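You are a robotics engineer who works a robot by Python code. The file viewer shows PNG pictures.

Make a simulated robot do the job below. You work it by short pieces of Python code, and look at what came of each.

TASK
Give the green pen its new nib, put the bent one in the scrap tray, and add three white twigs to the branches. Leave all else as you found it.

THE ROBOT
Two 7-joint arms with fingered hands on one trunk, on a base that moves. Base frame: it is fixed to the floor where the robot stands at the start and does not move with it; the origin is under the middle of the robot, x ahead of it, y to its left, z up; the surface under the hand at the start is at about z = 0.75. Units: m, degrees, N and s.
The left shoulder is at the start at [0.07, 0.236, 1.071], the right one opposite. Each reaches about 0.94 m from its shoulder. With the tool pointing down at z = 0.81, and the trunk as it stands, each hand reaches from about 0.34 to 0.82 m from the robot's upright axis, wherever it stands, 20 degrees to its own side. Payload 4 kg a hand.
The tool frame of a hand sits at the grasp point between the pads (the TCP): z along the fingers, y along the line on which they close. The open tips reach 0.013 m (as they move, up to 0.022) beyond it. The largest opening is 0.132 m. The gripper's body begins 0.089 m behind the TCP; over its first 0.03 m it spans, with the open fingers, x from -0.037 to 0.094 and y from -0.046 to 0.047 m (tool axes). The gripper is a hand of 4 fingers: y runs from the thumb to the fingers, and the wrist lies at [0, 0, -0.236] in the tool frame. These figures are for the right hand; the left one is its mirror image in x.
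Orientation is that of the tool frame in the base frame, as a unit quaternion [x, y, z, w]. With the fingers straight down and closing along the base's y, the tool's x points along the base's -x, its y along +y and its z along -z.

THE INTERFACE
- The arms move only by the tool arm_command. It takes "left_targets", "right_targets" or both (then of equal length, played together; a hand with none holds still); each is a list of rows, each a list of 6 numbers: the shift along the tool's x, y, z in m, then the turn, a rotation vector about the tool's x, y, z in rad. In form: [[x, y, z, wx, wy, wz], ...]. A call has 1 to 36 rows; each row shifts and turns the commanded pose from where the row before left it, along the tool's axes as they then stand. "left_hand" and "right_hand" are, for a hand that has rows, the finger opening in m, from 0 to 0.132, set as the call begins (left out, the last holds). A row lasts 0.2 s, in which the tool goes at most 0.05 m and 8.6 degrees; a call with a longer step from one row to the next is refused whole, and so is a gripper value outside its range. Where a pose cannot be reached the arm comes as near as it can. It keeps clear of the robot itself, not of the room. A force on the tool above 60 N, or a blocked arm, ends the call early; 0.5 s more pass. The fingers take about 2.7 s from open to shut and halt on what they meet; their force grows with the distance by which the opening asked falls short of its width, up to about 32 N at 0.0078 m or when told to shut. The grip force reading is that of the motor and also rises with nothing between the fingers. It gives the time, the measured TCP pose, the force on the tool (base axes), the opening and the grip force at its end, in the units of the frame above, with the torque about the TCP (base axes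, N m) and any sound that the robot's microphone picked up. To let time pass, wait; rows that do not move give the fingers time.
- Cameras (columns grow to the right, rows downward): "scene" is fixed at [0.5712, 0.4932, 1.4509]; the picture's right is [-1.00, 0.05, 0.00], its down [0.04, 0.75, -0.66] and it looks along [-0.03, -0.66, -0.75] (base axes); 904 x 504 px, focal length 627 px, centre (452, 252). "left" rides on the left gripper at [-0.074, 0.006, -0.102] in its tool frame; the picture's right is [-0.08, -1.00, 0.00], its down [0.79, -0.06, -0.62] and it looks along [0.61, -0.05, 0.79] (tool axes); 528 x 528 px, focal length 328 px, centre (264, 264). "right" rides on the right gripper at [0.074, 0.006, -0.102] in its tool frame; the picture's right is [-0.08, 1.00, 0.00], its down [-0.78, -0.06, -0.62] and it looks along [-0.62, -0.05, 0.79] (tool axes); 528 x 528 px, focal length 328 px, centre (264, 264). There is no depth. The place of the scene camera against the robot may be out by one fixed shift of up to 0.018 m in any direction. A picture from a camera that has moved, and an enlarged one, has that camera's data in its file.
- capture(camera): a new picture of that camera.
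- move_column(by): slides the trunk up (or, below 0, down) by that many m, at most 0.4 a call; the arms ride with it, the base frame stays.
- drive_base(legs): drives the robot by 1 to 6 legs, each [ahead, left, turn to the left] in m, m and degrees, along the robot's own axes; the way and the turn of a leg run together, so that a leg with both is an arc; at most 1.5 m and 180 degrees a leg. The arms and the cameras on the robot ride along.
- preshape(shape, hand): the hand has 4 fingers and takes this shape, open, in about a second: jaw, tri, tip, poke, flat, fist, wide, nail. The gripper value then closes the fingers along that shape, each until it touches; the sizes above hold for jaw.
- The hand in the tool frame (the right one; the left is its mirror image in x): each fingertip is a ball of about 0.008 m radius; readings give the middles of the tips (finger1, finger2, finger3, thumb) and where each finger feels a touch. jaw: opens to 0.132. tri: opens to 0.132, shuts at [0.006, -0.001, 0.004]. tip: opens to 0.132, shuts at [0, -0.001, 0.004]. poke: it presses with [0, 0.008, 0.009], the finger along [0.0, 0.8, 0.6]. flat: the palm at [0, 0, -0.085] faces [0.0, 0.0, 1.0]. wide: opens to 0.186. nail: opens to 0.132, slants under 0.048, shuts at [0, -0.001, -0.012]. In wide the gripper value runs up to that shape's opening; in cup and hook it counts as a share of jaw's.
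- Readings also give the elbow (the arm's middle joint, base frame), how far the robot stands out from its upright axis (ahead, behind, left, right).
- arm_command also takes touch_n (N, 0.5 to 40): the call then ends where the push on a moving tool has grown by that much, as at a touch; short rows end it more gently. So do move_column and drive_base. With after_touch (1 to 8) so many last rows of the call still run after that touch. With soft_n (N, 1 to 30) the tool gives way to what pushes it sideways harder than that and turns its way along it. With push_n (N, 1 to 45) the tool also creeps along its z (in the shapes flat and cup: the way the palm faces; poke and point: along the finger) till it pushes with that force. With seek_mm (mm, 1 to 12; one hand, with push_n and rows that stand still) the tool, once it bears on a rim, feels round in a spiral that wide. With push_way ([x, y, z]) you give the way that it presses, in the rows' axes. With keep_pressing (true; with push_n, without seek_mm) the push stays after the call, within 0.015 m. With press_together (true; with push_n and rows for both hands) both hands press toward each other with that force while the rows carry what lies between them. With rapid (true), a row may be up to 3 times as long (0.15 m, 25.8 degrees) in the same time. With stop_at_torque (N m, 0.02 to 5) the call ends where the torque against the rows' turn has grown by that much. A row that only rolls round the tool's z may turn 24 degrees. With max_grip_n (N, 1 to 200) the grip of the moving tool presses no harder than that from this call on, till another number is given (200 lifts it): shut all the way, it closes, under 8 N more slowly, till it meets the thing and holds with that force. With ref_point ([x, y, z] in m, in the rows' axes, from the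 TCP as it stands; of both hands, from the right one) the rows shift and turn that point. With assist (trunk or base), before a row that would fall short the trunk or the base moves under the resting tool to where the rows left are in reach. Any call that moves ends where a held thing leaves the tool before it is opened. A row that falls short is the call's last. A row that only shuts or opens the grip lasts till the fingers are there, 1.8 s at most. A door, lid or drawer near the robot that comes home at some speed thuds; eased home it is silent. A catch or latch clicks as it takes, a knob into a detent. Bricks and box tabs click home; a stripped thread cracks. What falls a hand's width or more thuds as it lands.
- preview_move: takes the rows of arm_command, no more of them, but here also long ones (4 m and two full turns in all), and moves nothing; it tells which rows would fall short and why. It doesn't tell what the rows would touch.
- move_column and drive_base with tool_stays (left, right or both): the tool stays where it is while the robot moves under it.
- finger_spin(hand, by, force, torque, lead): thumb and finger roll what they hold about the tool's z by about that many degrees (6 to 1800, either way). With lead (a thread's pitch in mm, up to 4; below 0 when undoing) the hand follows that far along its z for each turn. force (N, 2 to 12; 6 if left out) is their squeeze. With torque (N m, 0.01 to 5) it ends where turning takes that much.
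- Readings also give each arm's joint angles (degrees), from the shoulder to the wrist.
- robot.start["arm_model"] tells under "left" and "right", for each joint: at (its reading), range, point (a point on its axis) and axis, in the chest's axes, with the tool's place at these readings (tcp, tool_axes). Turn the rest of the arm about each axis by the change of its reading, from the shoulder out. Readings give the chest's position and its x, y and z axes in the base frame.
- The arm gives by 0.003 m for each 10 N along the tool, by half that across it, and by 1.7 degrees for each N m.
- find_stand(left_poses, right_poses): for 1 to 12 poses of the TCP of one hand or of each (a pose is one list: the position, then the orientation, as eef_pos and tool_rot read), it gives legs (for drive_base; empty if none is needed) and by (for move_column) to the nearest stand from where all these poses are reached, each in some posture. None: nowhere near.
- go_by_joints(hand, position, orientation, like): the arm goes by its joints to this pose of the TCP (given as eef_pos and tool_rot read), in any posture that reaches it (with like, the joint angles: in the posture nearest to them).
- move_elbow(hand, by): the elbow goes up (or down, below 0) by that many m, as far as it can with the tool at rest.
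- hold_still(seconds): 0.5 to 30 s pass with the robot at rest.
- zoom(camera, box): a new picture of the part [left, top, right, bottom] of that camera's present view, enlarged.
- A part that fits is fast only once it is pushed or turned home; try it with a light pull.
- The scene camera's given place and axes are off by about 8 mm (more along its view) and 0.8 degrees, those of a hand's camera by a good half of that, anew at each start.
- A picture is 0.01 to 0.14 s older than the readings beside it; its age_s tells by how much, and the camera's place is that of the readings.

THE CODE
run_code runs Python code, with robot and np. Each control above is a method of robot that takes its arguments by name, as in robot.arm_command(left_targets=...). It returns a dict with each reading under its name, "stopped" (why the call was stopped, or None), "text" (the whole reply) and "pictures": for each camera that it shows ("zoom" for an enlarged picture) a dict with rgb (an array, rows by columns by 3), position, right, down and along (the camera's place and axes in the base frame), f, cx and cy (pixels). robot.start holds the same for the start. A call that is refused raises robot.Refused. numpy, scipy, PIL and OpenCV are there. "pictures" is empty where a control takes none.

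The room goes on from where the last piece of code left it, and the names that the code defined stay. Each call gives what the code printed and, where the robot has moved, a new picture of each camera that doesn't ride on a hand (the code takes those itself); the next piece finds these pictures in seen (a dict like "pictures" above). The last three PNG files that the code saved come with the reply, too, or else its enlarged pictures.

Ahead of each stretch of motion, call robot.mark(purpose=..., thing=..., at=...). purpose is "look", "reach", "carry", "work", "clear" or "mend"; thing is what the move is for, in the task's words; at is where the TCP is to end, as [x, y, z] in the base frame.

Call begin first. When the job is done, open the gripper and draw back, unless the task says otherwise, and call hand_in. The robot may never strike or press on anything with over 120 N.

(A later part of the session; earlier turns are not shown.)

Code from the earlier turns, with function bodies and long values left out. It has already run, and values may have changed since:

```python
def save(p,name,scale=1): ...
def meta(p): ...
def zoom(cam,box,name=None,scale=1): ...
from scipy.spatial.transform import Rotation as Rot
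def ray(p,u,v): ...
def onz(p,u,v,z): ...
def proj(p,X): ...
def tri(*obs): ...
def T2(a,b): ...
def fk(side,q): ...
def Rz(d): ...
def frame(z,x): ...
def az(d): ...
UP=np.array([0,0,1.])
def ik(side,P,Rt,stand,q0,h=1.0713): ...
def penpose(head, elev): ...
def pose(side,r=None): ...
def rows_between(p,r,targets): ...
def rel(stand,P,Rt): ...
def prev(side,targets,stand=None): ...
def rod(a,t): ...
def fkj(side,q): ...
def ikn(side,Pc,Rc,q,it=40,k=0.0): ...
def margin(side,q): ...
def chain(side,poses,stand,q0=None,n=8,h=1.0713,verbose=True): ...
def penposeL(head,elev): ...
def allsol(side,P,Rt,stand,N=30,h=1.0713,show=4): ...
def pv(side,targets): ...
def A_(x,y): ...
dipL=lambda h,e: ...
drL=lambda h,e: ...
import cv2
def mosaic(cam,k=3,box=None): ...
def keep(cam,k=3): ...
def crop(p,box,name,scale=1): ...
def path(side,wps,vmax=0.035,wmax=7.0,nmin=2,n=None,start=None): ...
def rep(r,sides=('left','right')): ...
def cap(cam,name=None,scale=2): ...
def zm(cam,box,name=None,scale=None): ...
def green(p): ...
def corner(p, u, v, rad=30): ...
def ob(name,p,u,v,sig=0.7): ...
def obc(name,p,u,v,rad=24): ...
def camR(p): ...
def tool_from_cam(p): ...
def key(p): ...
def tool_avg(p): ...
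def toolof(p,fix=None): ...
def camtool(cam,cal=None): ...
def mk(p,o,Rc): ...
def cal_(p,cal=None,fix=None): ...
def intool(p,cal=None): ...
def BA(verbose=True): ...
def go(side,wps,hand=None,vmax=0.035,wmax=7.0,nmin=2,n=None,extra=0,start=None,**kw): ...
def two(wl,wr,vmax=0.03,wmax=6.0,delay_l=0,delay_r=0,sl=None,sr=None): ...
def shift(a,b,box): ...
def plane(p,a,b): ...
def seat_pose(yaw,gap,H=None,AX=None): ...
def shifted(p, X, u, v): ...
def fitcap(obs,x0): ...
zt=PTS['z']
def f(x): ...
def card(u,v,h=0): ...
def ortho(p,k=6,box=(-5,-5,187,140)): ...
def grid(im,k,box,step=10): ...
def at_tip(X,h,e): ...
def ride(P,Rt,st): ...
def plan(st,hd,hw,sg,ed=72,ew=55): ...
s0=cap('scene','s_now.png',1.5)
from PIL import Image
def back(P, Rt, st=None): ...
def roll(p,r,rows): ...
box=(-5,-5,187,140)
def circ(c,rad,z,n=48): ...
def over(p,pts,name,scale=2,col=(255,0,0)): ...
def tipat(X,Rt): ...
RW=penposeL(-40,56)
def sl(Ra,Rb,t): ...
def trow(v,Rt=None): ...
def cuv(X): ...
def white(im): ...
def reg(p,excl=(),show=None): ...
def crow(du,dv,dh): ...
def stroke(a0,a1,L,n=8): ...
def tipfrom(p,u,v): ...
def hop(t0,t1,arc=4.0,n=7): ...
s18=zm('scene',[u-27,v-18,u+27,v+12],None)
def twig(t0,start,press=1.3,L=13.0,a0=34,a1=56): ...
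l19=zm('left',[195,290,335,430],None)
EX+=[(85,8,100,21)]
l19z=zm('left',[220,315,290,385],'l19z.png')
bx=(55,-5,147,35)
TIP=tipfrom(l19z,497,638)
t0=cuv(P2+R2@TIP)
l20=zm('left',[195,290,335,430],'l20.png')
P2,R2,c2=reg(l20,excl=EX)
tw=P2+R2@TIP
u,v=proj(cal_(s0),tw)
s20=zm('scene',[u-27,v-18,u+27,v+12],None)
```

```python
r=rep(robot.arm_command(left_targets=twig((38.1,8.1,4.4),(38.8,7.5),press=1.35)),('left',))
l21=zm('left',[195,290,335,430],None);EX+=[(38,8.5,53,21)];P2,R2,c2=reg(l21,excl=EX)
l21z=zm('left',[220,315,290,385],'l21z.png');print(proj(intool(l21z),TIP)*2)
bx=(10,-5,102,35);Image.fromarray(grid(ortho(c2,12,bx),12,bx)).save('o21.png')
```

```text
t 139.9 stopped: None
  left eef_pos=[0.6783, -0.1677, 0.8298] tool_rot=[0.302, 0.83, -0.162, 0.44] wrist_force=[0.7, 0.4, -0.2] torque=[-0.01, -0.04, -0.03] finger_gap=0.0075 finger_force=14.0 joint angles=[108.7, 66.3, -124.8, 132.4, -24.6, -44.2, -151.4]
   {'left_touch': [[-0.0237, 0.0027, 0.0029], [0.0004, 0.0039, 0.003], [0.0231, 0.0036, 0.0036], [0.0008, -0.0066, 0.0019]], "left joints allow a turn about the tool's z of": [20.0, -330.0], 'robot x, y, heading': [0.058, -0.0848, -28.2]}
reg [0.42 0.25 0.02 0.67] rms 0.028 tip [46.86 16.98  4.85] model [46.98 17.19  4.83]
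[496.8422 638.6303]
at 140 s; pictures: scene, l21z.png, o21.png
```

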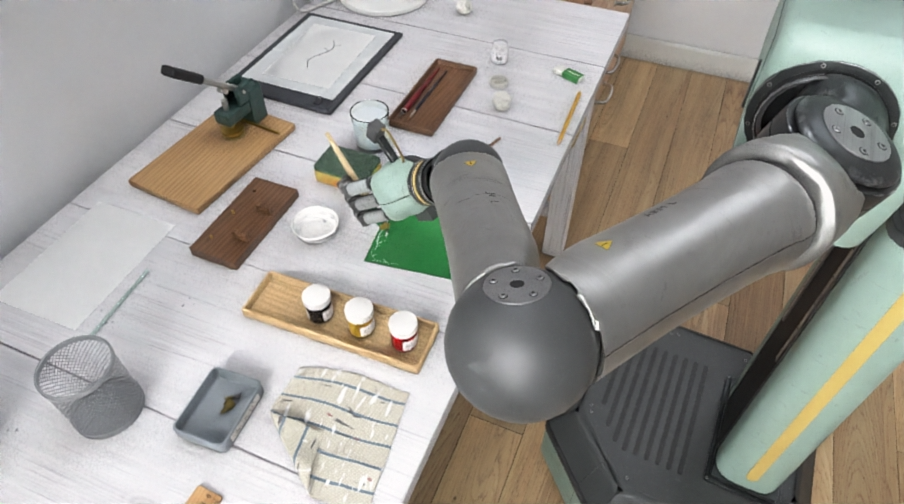

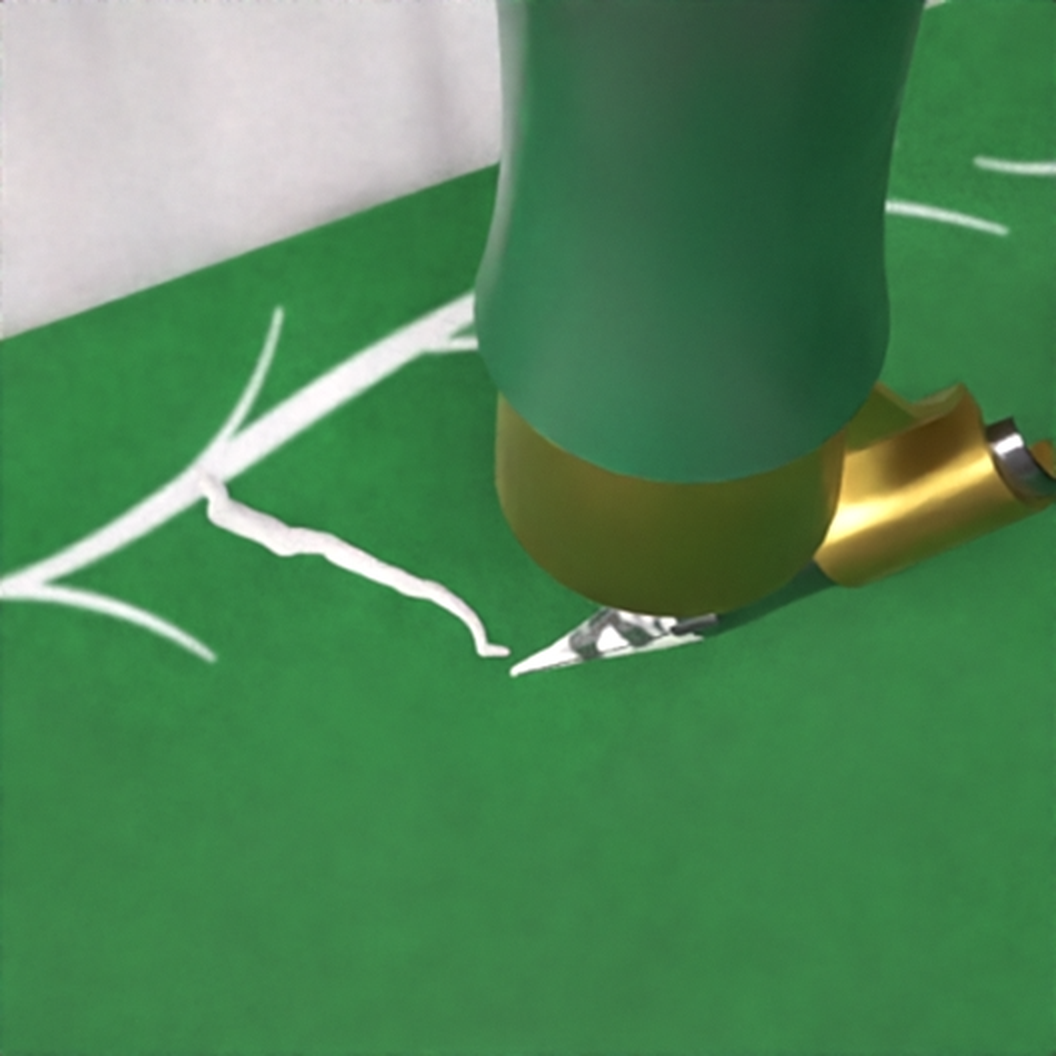

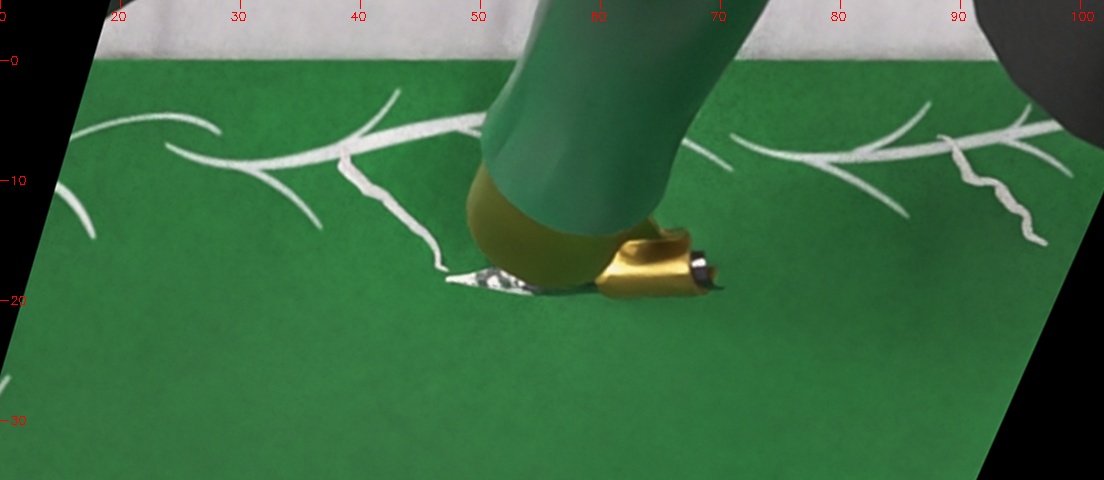

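```python
TIP=tipfrom(l21z,512,674);print(TIP)
l22=cap('left','l22.png',2)
ci=intool(l22);im=cv2.resize(l22['rgb'],None,fx=2,fy=2)
PL,RL=toolof(l21)
RB=frame(-UP,az(249.4))@Rot.from_rotvec([0,np.radians(1.0),0]).as_matrix();print('x axis',RB[:,0])
PBk=np.array([0.4995,-0.0965,0.765])
wps=[(PL+[-0.012,0.004,0.028],sl(RL,RB,0.05)),((PL+PBk)/2*[1,1,0]+UP*0.875,sl(RL,RB,0.55)),(PBk+[0.008,-0.003,0.06],sl(RL,RB,0.98)),(PBk+UP*0.016,RB)]
rows=path('left',wps,0.025,7.5,start=(PL,RL))+[trow(-UP*h,RB) for h in (0.005,0.003)];print(len(rows))
print(robot.preview_move(left_targets=rows+[trow(-UP*0.009,RB)])['text'])
for p,r_ in roll(PL,RL,rows): print(np.round(p+r_@TIP,3),np.round(p+r_@[-0.096,0,0],3),np.round(p,3))
```

```text
[0.0838 0.0018 0.0069]
x axis [-0.3518 -0.9359  0.0175]
22
every row is in reach
left fingertips at the last pose, as now bent (base frame): [[0.499, -0.073, 0.759], [0.49, -0.095, 0.76], [0.482, -0.116, 0.76], [0.512, -0.103, 0.762]]
[ 0.643 -0.14   0.766] [ 0.719 -0.2    0.918] [ 0.675 -0.167  0.839]
[ 0.632 -0.14   0.784] [ 0.716 -0.195  0.933] [ 0.668 -0.165  0.856]
[ 0.616 -0.142  0.791] [ 0.714 -0.185  0.936] [ 0.659 -0.161  0.861]
[ 0.6   -0.144  0.798] [ 0.712 -0.174  0.936] [ 0.65  -0.157  0.865]
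[ 0.586 -0.147  0.805] [ 0.709 -0.162  0.935] [ 0.64  -0.154  0.868]
[ 0.572 -0.151  0.811] [ 0.704 -0.149  0.933] [ 0.631 -0.15   0.871]
[ 0.559 -0.154  0.817] [ 0.698 -0.136  0.929] [ 0.622 -0.146  0.873]
[ 0.547 -0.158  0.823] [ 0.691 -0.123  0.925] [ 0.612 -0.142  0.874]
[ 0.536 -0.162  0.829] [ 0.682 -0.109  0.92 ] [ 0.602 -0.138  0.875]
[ 0.526 -0.165  0.834] [ 0.671 -0.096  0.914] [ 0.592 -0.133  0.875]
[ 0.516 -0.168  0.839] [ 0.658 -0.082  0.908] [ 0.581 -0.129  0.874]
[ 0.506 -0.171  0.841] [ 0.642 -0.069  0.899] [ 0.568 -0.124  0.871]
[ 0.495 -0.172  0.841] [ 0.624 -0.055  0.887] [ 0.555 -0.118  0.866]
[ 0.486 -0.173  0.838] [ 0.604 -0.042  0.875] [ 0.541 -0.113  0.859]
[ 0.479 -0.174  0.834] [ 0.585 -0.031  0.86 ] [ 0.528 -0.108  0.85 ]
[ 0.475 -0.175  0.828] [ 0.566 -0.021  0.845] [ 0.518 -0.103  0.84 ]
[ 0.473 -0.176  0.821] [ 0.549 -0.013  0.829] [ 0.509 -0.1    0.828]
[ 0.471 -0.175  0.805] [ 0.539 -0.009  0.81 ] [ 0.504 -0.098  0.811]
[ 0.469 -0.175  0.785] [ 0.535 -0.007  0.789] [ 0.501 -0.097  0.791]
[ 0.468 -0.174  0.776] [ 0.533 -0.007  0.779] [ 0.5   -0.096  0.781]
[ 0.468 -0.174  0.771] [ 0.533 -0.007  0.774] [ 0.5   -0.096  0.776]
[ 0.468 -0.174  0.768] [ 0.533 -0.007  0.771] [ 0.5   -0.096  0.773]
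at 140 s; pictures: scene, l22.png
```

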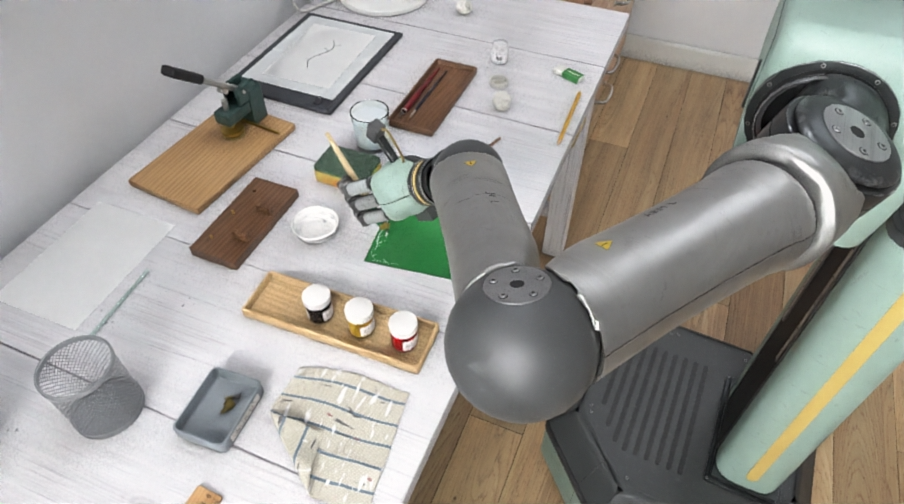

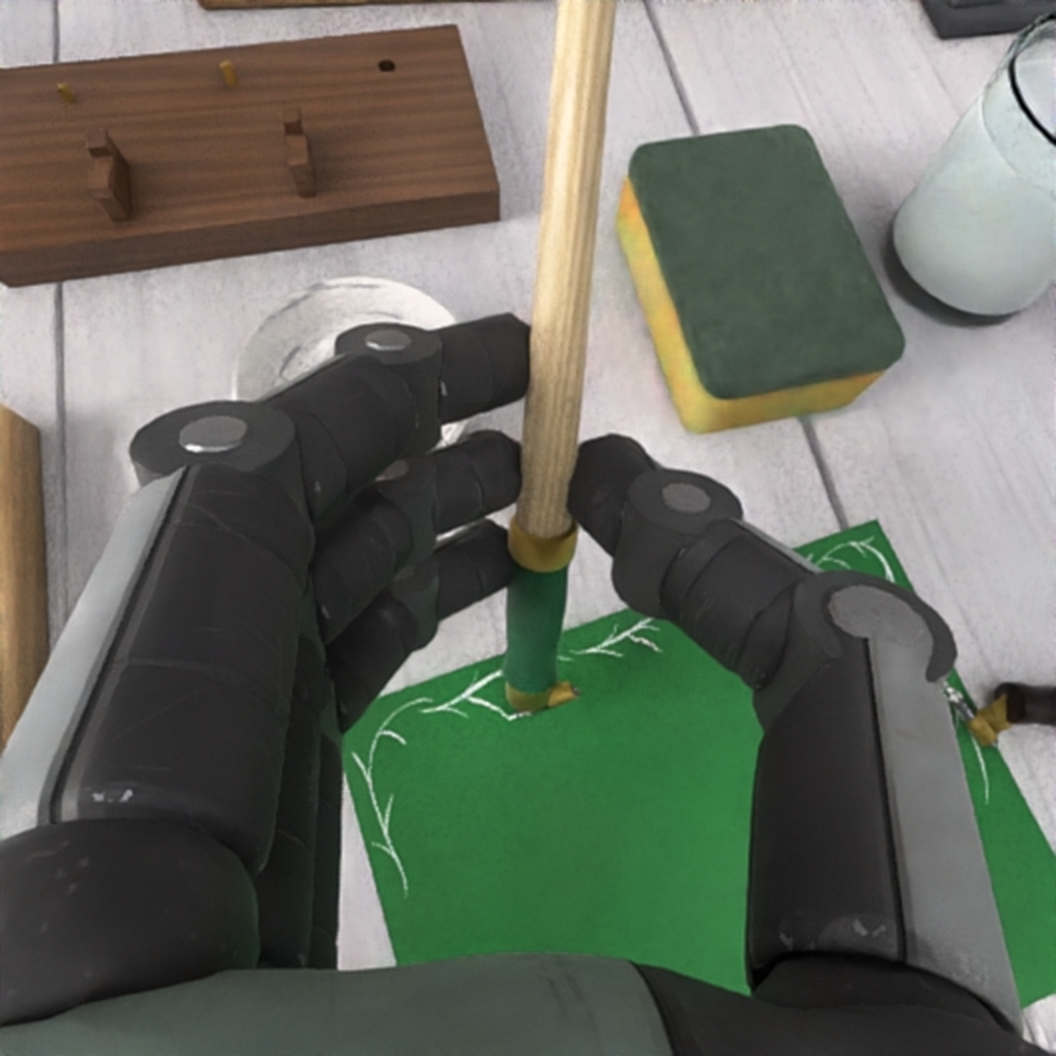

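```python
robot.mark(purpose='carry',thing='green pen back to its place on the table',at=[float(x) for x in PBk])
r=rep(robot.arm_command(left_targets=rows),('left',))
PL,RL=pose('left')
if r['stopped'] is None and np.linalg.norm(PL-PBk-UP*0.008)<0.004:
    r=rep(robot.arm_command(left_targets=[trow(-UP*h,RB) for h in (0.003,0.002,0.0012,0.001,0.0008,0.0008,0.0008,0.0008)],touch_n=1.5),('left',))
print(r['left_fingertips'])
l23=cap('left','l23.png',2)
u,v=proj(cal_(s0),PBk);s23=zm('scene',[u-80,v-55,u+80,v+50],'s23.png')
```

```text
t 144.6 stopped: None
  left eef_pos=[0.498, -0.0963, 0.7741] tool_rot=[-0.569, 0.823, -0.003, -0.009] wrist_force=[-0.2, 0.3, -0.6] torque=[0.02, 0.0, -0.02] finger_gap=0.0072 finger_force=13.3 joint angles=[120.7, 43.6, -124.1, 133.2, -65.6, 8.1, 2.3]
   {'left_touch': [[-0.023, 0.0028, 0.0033], [0.001, 0.0042, 0.0029], [0.023, 0.0043, 0.0051], [-0.0005, -0.0074, 0.0025]], "left joints allow a turn about the tool's z of": [170.0, -170.0], 'robot x, y, heading': [0.058, -0.0848, -28.2]}
t 147.7 stopped: stopped in row 8 (left hand): the force on the tool changed by as much as was asked; the commanded pose now lies on the row's line, as far along as the tool got
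  left eef_pos=[0.4991, -0.0977, 0.7645] tool_rot=[-0.569, 0.823, -0.003, -0.008] wrist_force=[0.3, 0.2, -0.5] torque=[-0.02, -0.03, 0.0] finger_gap=0.0077 finger_force=13.4 joint angles=[119.3, 43.3, -124.4, 132.7, -65.2, 6.7, 1.9]
   {'left_touch': [[-0.0232, 0.0032, 0.0034], [0.0, 0.0029, 0.0027], [0.0227, 0.003, 0.0043], [0.0003, -0.0076, 0.0023]], "left joints allow a turn about the tool's z of": [170.0, -170.0], 'robot x, y, heading': [0.0581, -0.0848, -28.2], 'stopped in row 8 (left hand)': "the force on the tool changed by as much as was asked; the commanded pose now lies on the row's line, as far along as the tool got"}
[[-0.0228, 0.0082, 0.0051], [0.0007, 0.0093, 0.0049], [0.0237, 0.0092, 0.0052], [0.0004, -0.0141, 0.0029]]
at 148 s; pictures: scene, l23.png, s23.png
```

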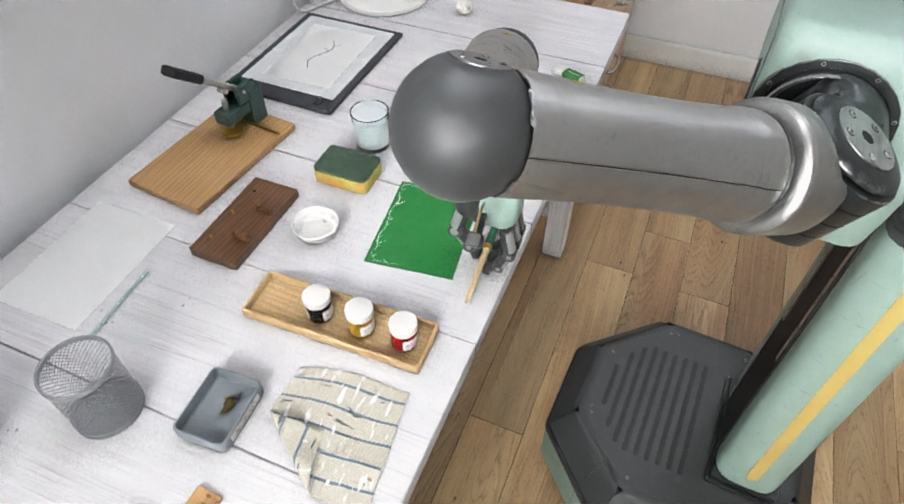

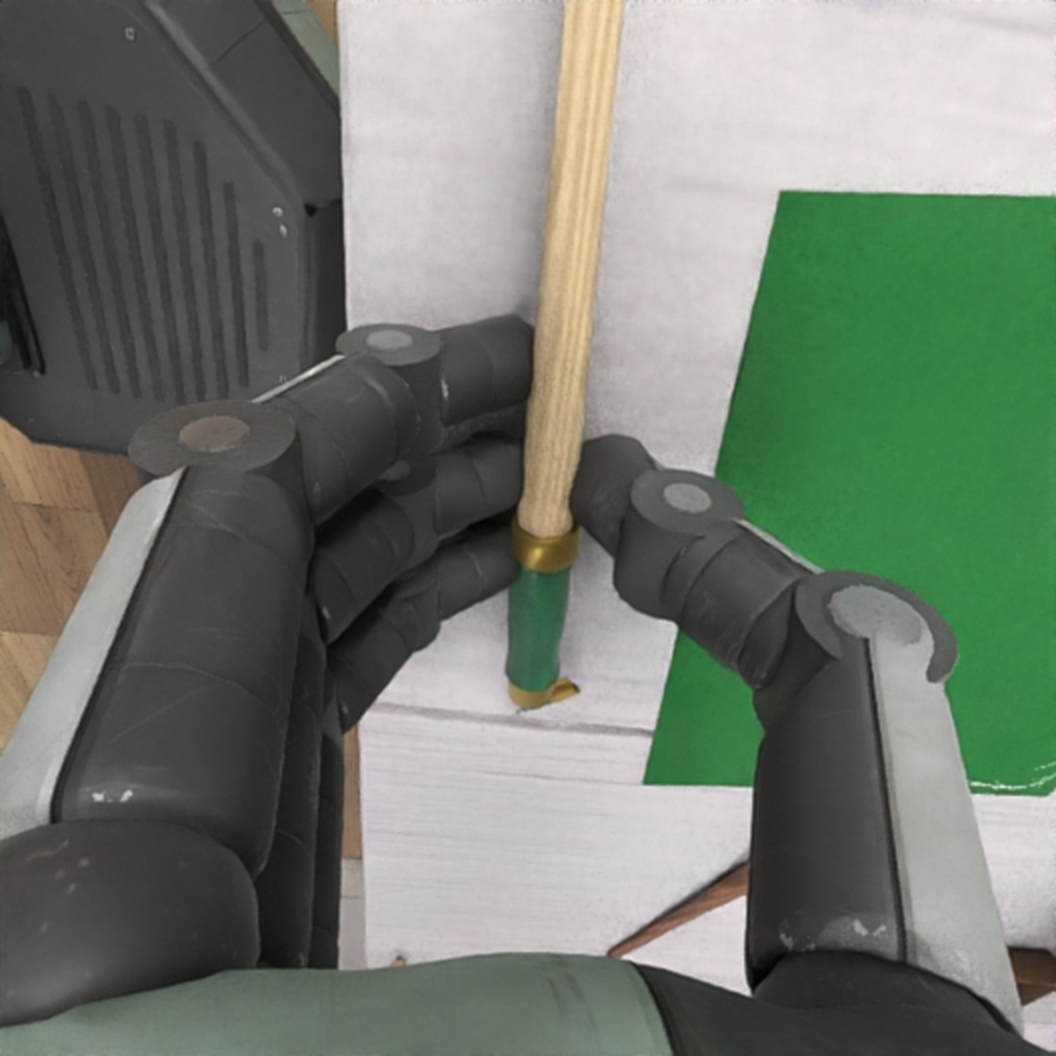

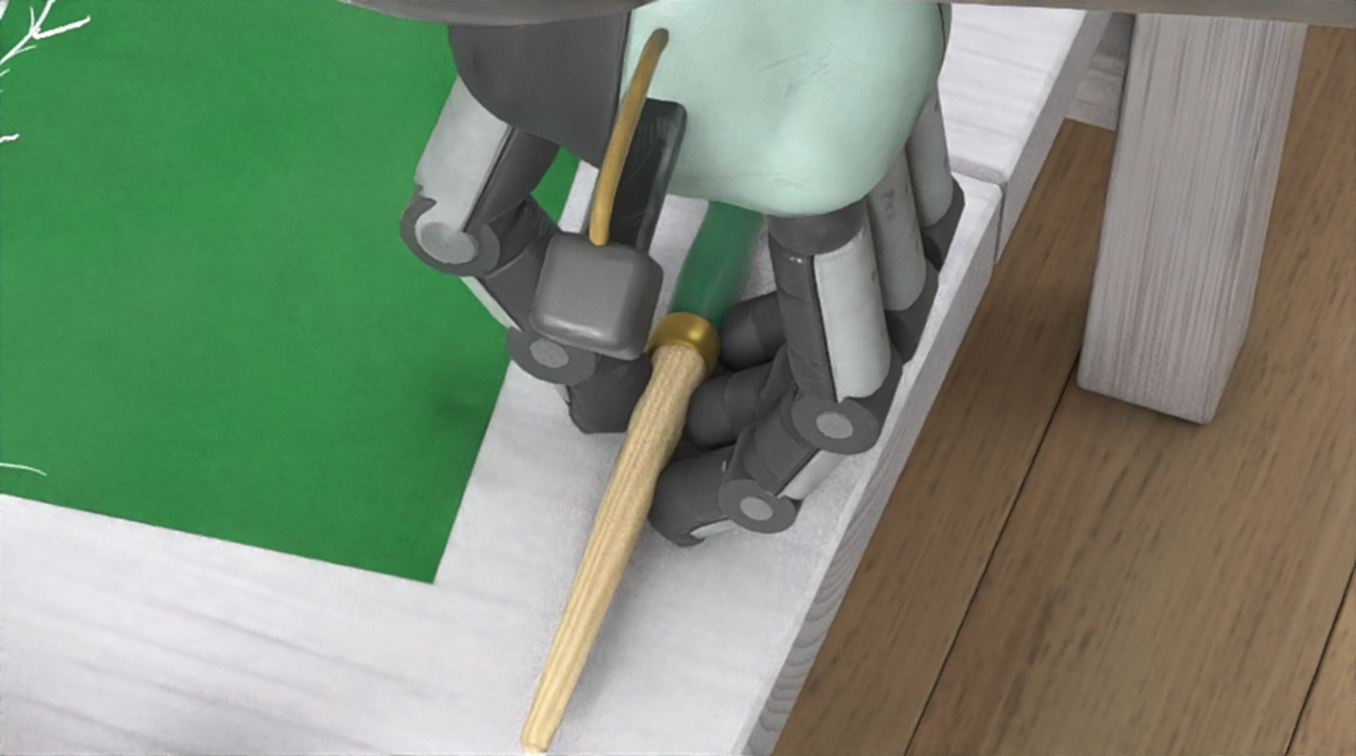

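```python
robot.mark(purpose='clear',thing='let go of the green pen',at=[0.499,-0.097,0.7655])
r=rep(robot.arm_command(left_targets=[trow(UP*0.0006,RB),[0.]*6,[0.]*6,[0.]*6],left_hand=0.028),('left',))
print(r['left_fingertips'])
l24=zm('left',[150,150,390,390],'l24.png')
s24=zm('scene',[u-80,v-55,u+80,v+50],'s24.png')
```

```text
t 149.7 stopped: None
  left eef_pos=[0.4979, -0.0978, 0.7648] tool_rot=[-0.569, 0.823, -0.003, -0.009] wrist_force=[-0.1, 0.3, 0.5] torque=[0.0, 0.03, -0.01] finger_gap=0.0274 finger_force=0.0 joint angles=[119.4, 43.3, -124.4, 132.8, -65.2, 6.7, 2.0]
   {'left_mean force': [-0.29, 0.21, -0.35], 'right_mean force': [0.09, 0.02, 0.0], "left joints allow a turn about the tool's z of": [170.0, -170.0], 'robot x, y, heading': [0.0581, -0.0848, -28.2]}
[[-0.0229, 0.0217, 0.0044], [0.0005, 0.0222, 0.005], [0.0231, 0.0217, 0.0058], [-0.0003, -0.0233, 0.0044]]
at 150 s; pictures: scene, l24.png, s24.png
```

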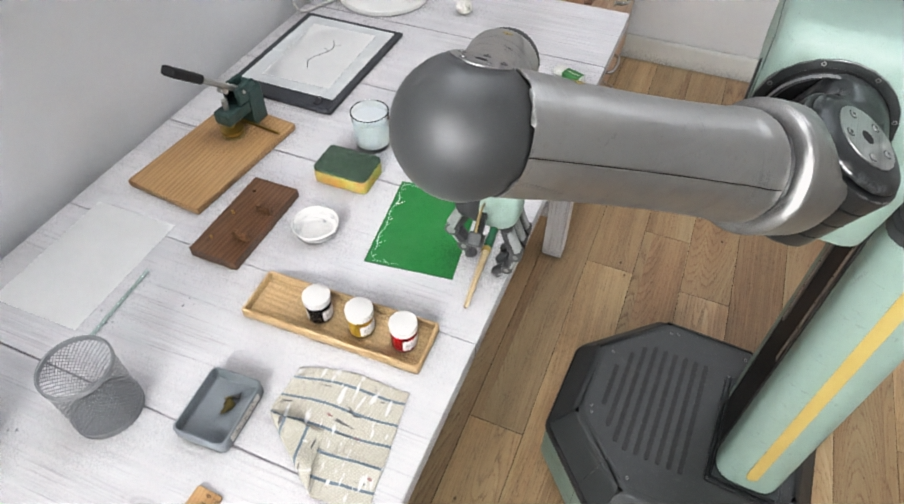

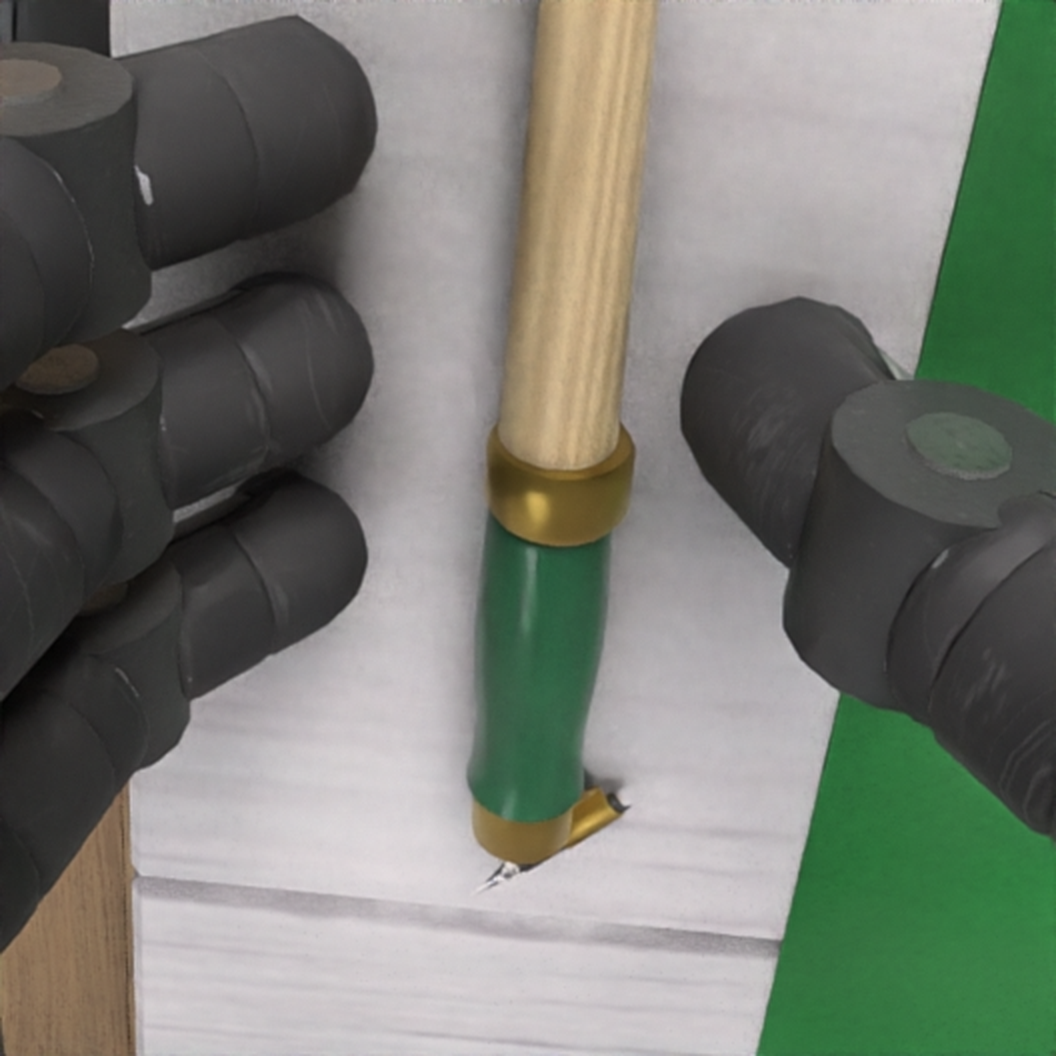

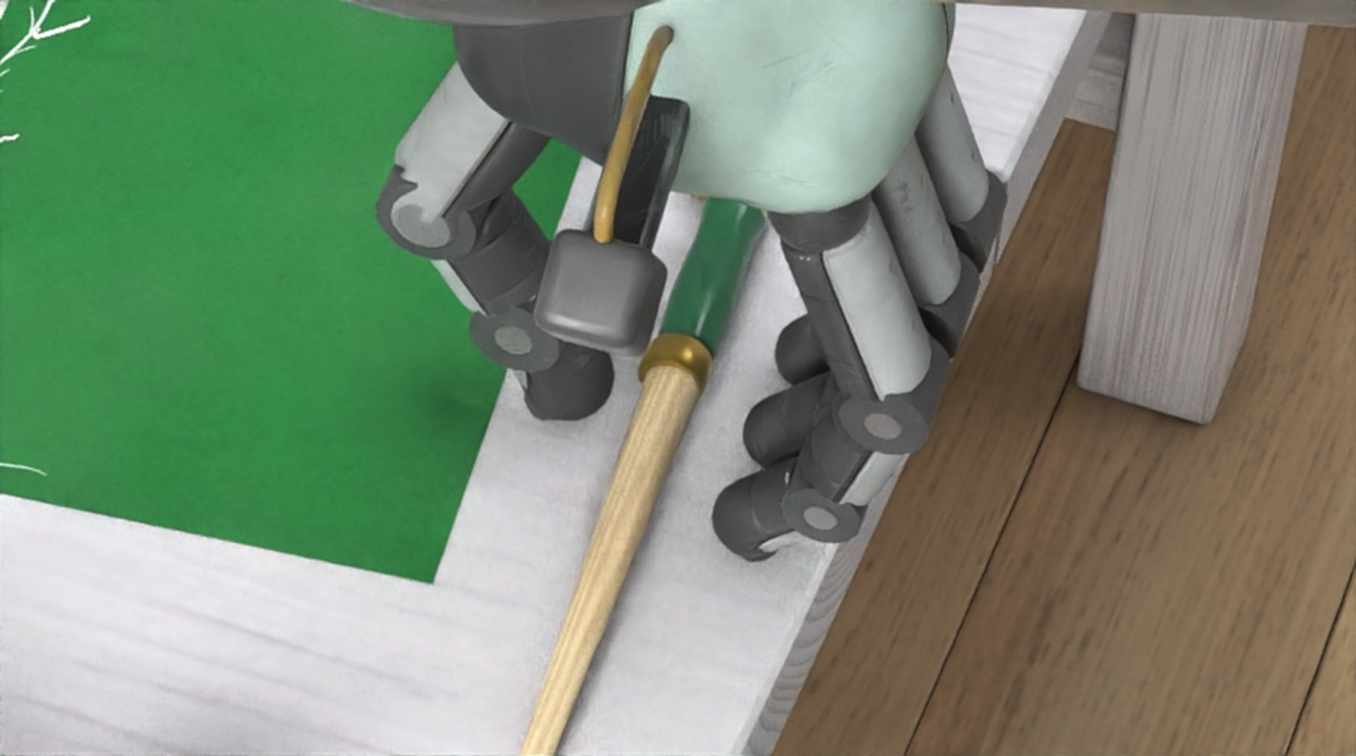

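```python
PL,RL=pose('left');PE=np.array([0.47,-0.16,0.95])
rows=path('left',[(PL+UP*0.05,RL),(PE,RL)],0.03,6)
t=robot.preview_move(left_targets=rows)['text'].split('\n')[0];print(t)
if t.startswith('every'):
    robot.mark(purpose='clear',thing='hand clear of the green pen and the card',at=[float(x) for x in PE])
    r=rep(robot.arm_command(left_targets=rows,left_hand=0.04))
sE=cap('scene',None)
Image.fromarray(np.vstack([robot.start['pictures']['scene']['rgb'],sE['rgb']])).save('cmp.png')
cE=zm('scene',[340,170,530,315],'cardE.png')
Image.fromarray(grid(ortho(cE,7,box),7,box)).save('cardE_o.png')
```

```text
every row is in reach
t 151.8 stopped: None
  left eef_pos=[0.4694, -0.158, 0.9527] tool_rot=[-0.569, 0.823, -0.003, -0.008] wrist_force=[0.1, -0.4, -0.2] torque=[0.0, -0.03, -0.01] finger_gap=0.0392 finger_force=0.0 joint angles=[141.0, 33.8, -111.9, 126.4, -70.2, 38.1, 8.9]
  right eef_pos=[0.1289, -0.81, 1.0299] tool_rot=[-0.291, 0.957, 0.001, 0.001] wrist_force=[1.0, 0.2, 0.3] torque=[-0.04, -0.01, -0.01] finger_gap=0.0344 finger_force=0.1 joint angles=[-7.1, 144.1, -15.2, 84.7, -69.1, 55.6, -60.4]
   {"left joints allow a turn about the tool's z of": [180.0, -160.0], 'robot x, y, heading': [0.0581, -0.0848, -28.2]}
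at 152 s; pictures: scene, cmp.png, cardE.png, cardE_o.png
```

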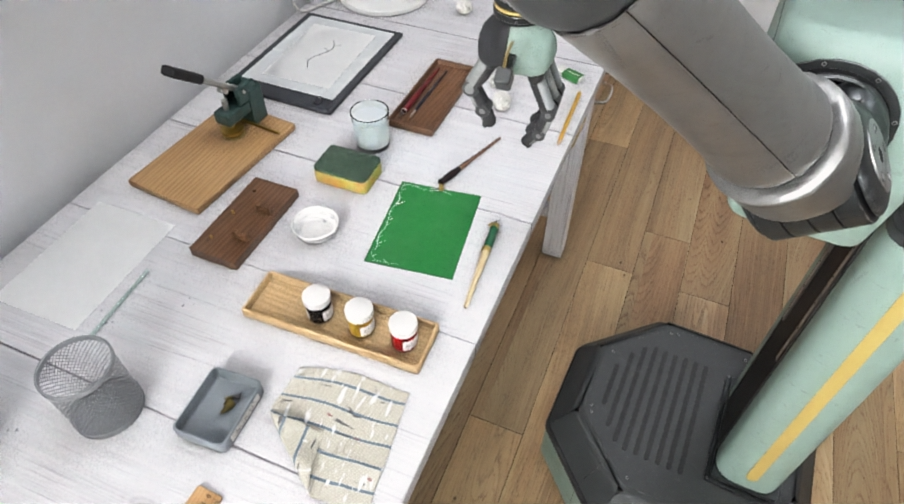

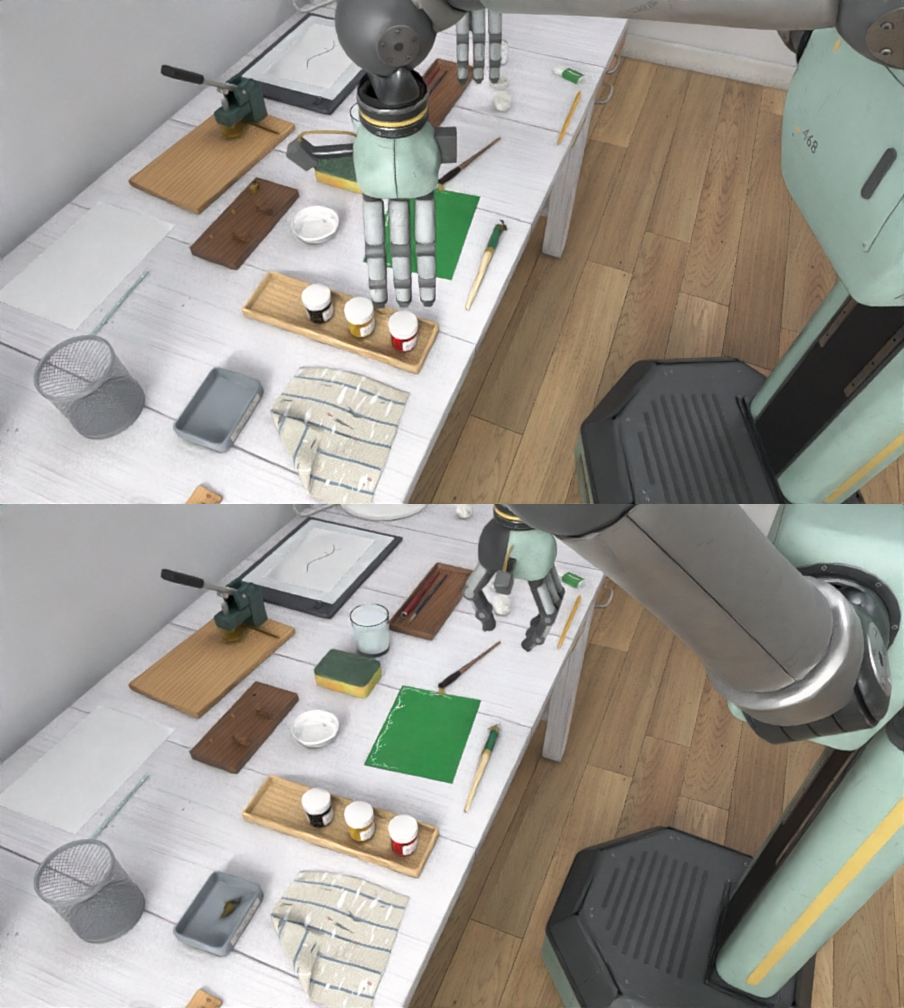

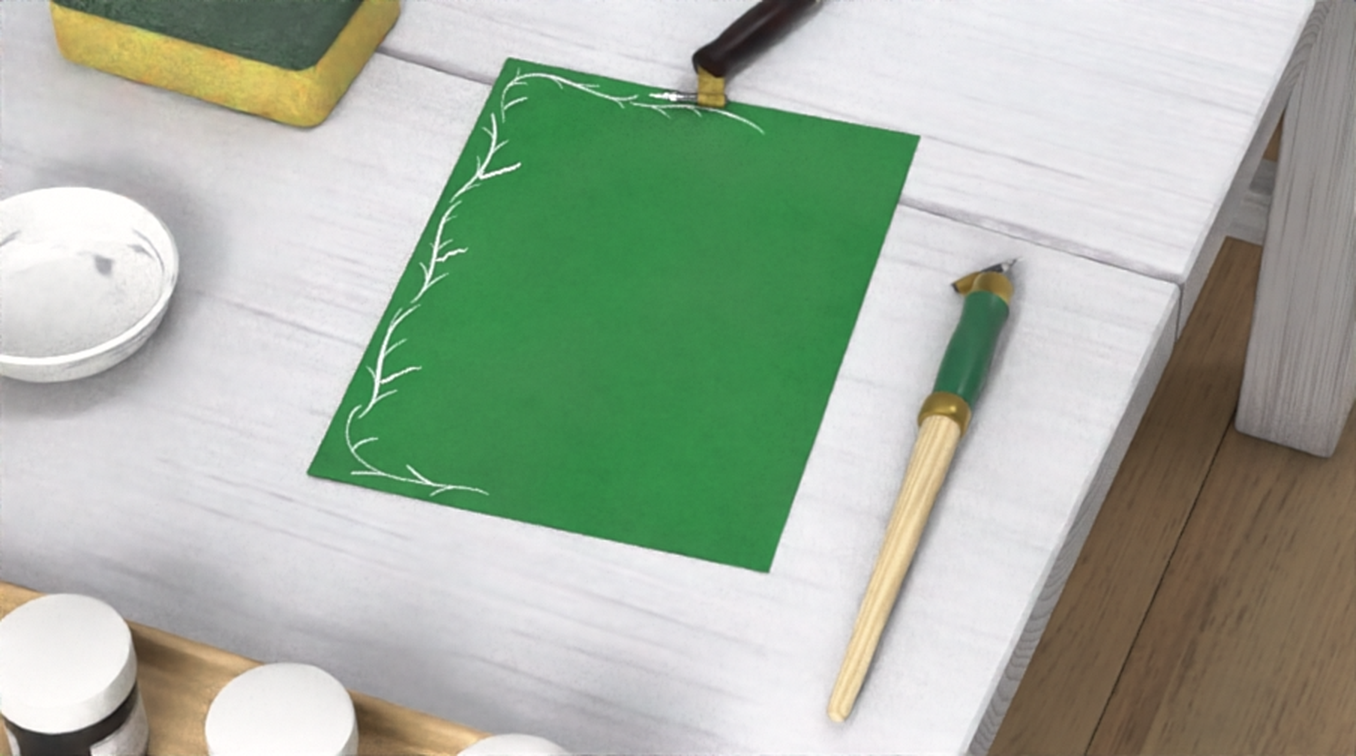

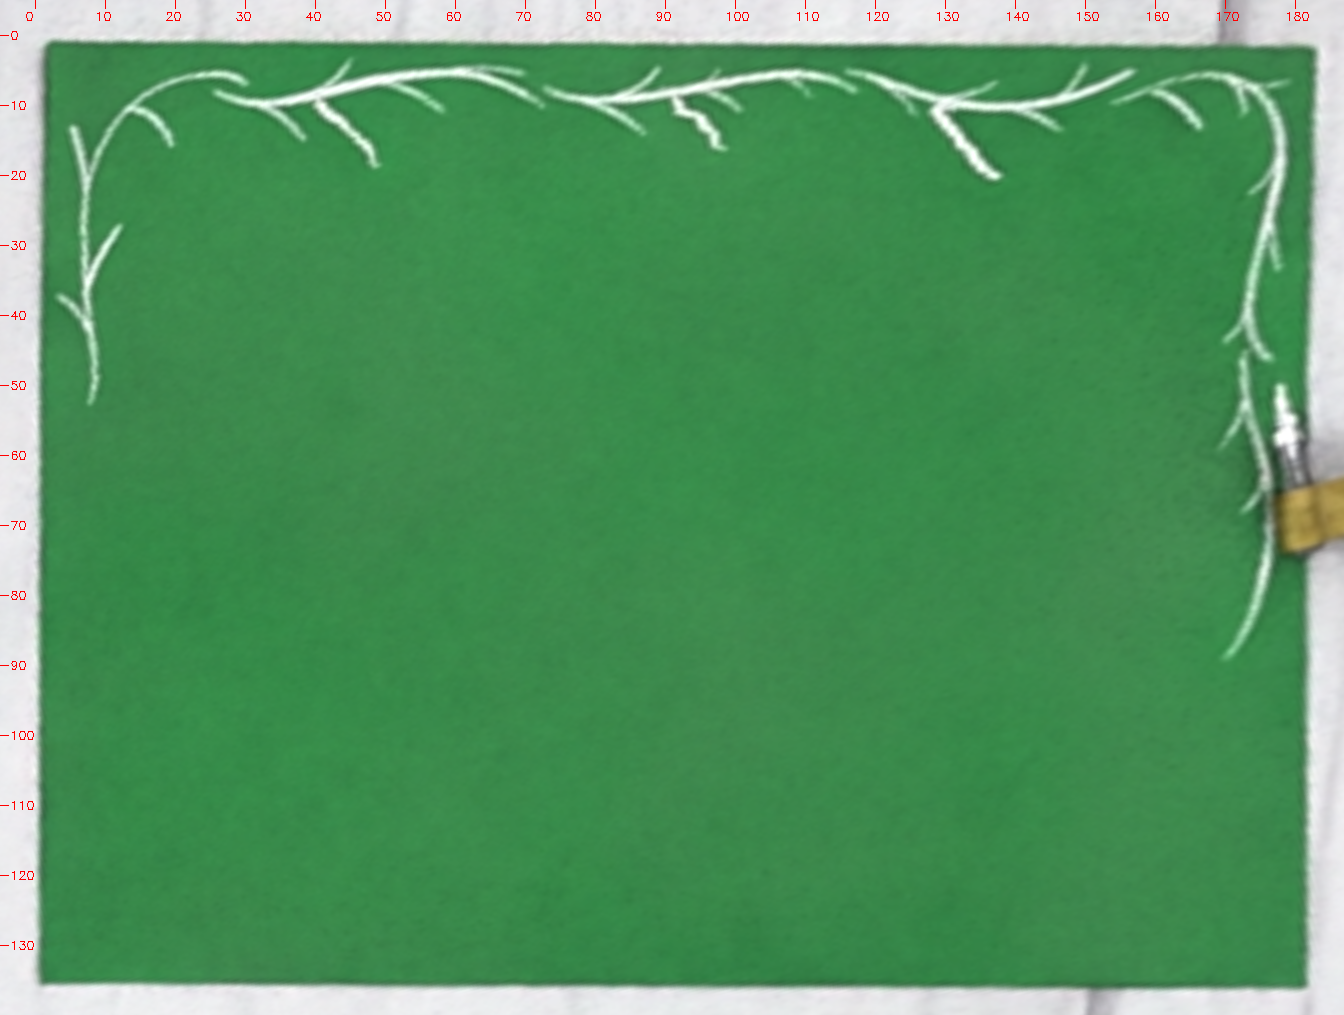

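```python
a=zm('scene',[470,208,520,250],'fin_nib.png')
b=zm('scene',[160,355,290,455],'fin_tray.png')
c_=zm('right',[190,270,350,400],'fin_jar.png')
```

```text
at 152 s; pictures: fin_nib.png, fin_tray.png, fin_jar.png
```

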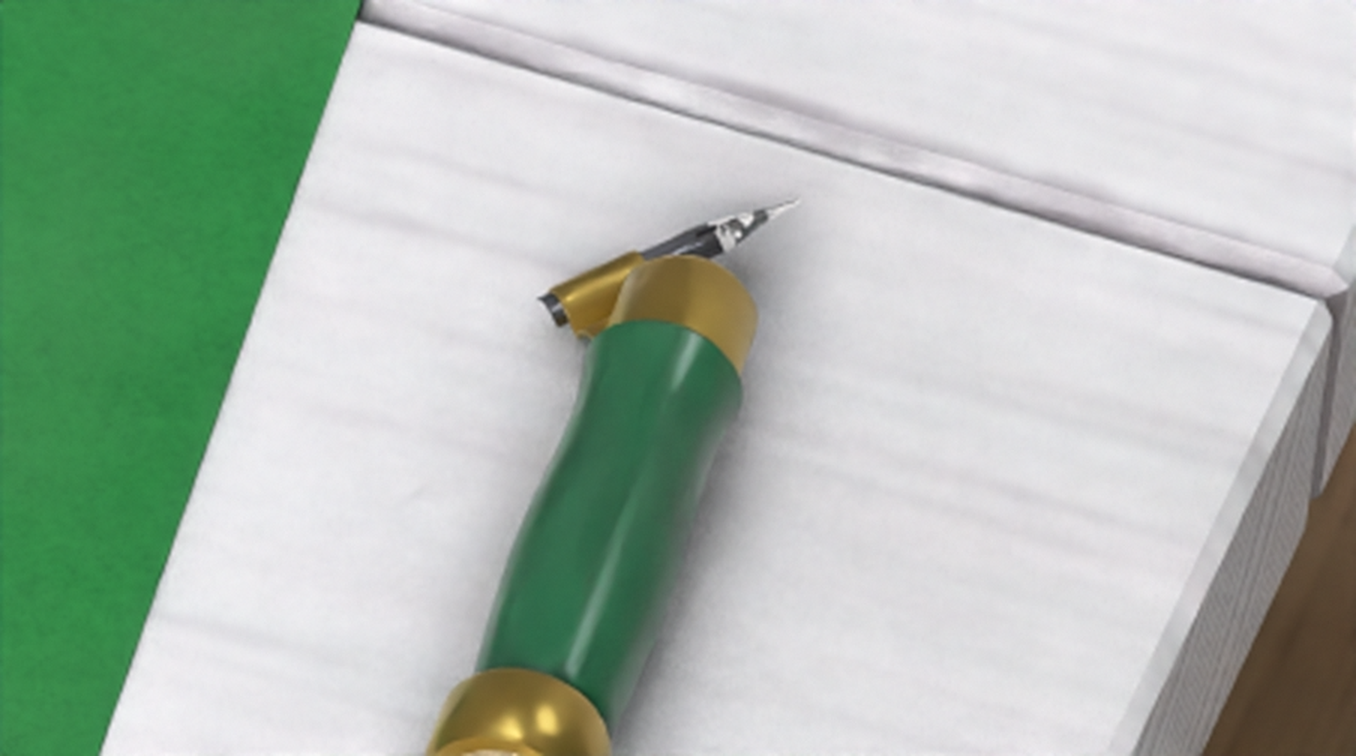

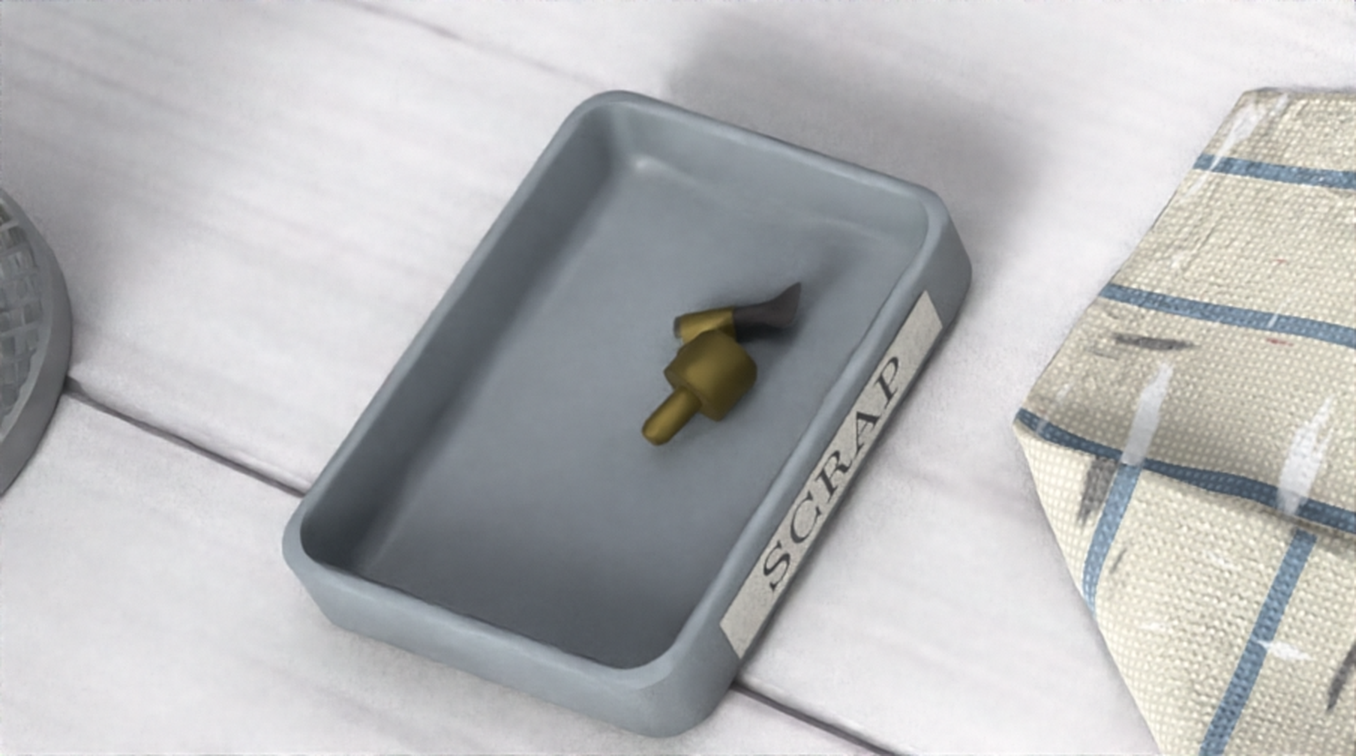

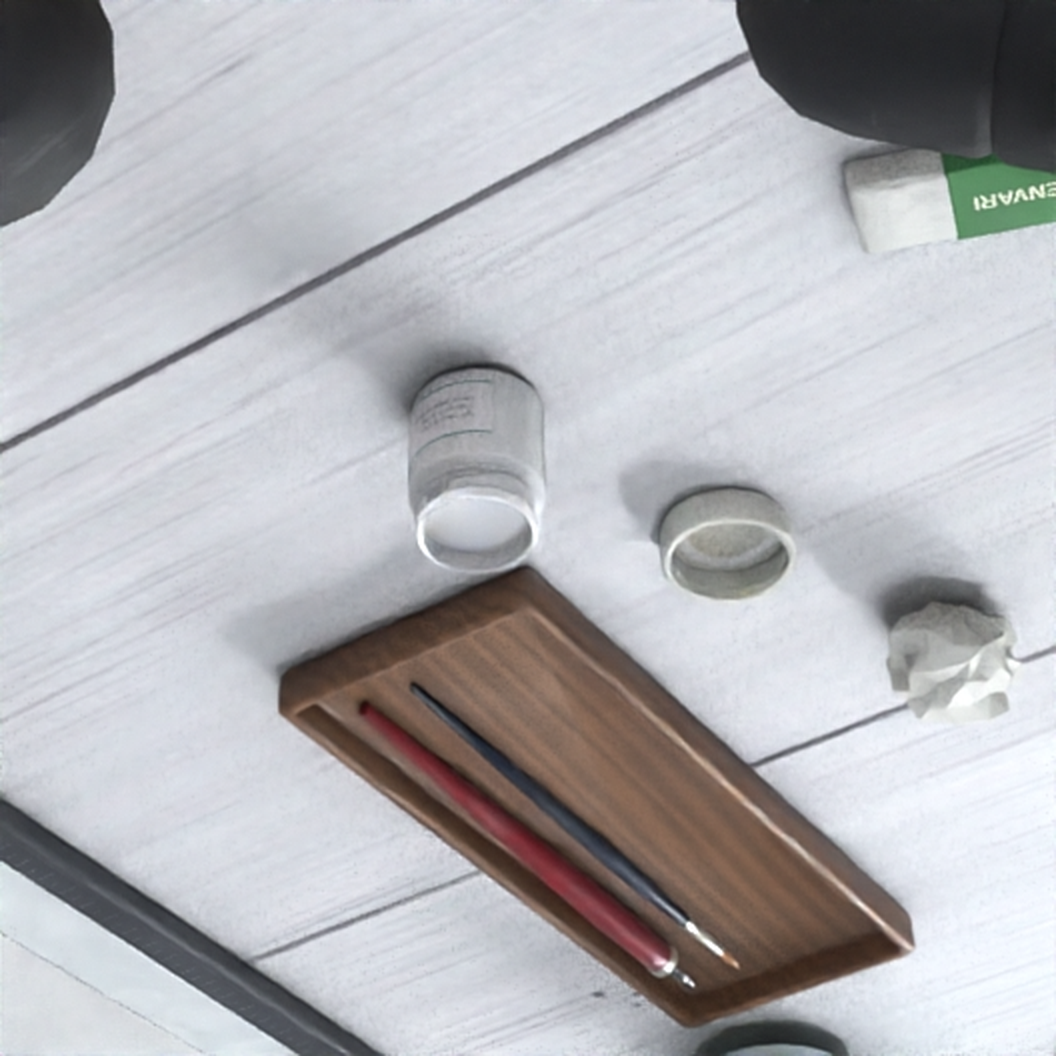

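Request:
hand_in()

```text
Handed in.
```

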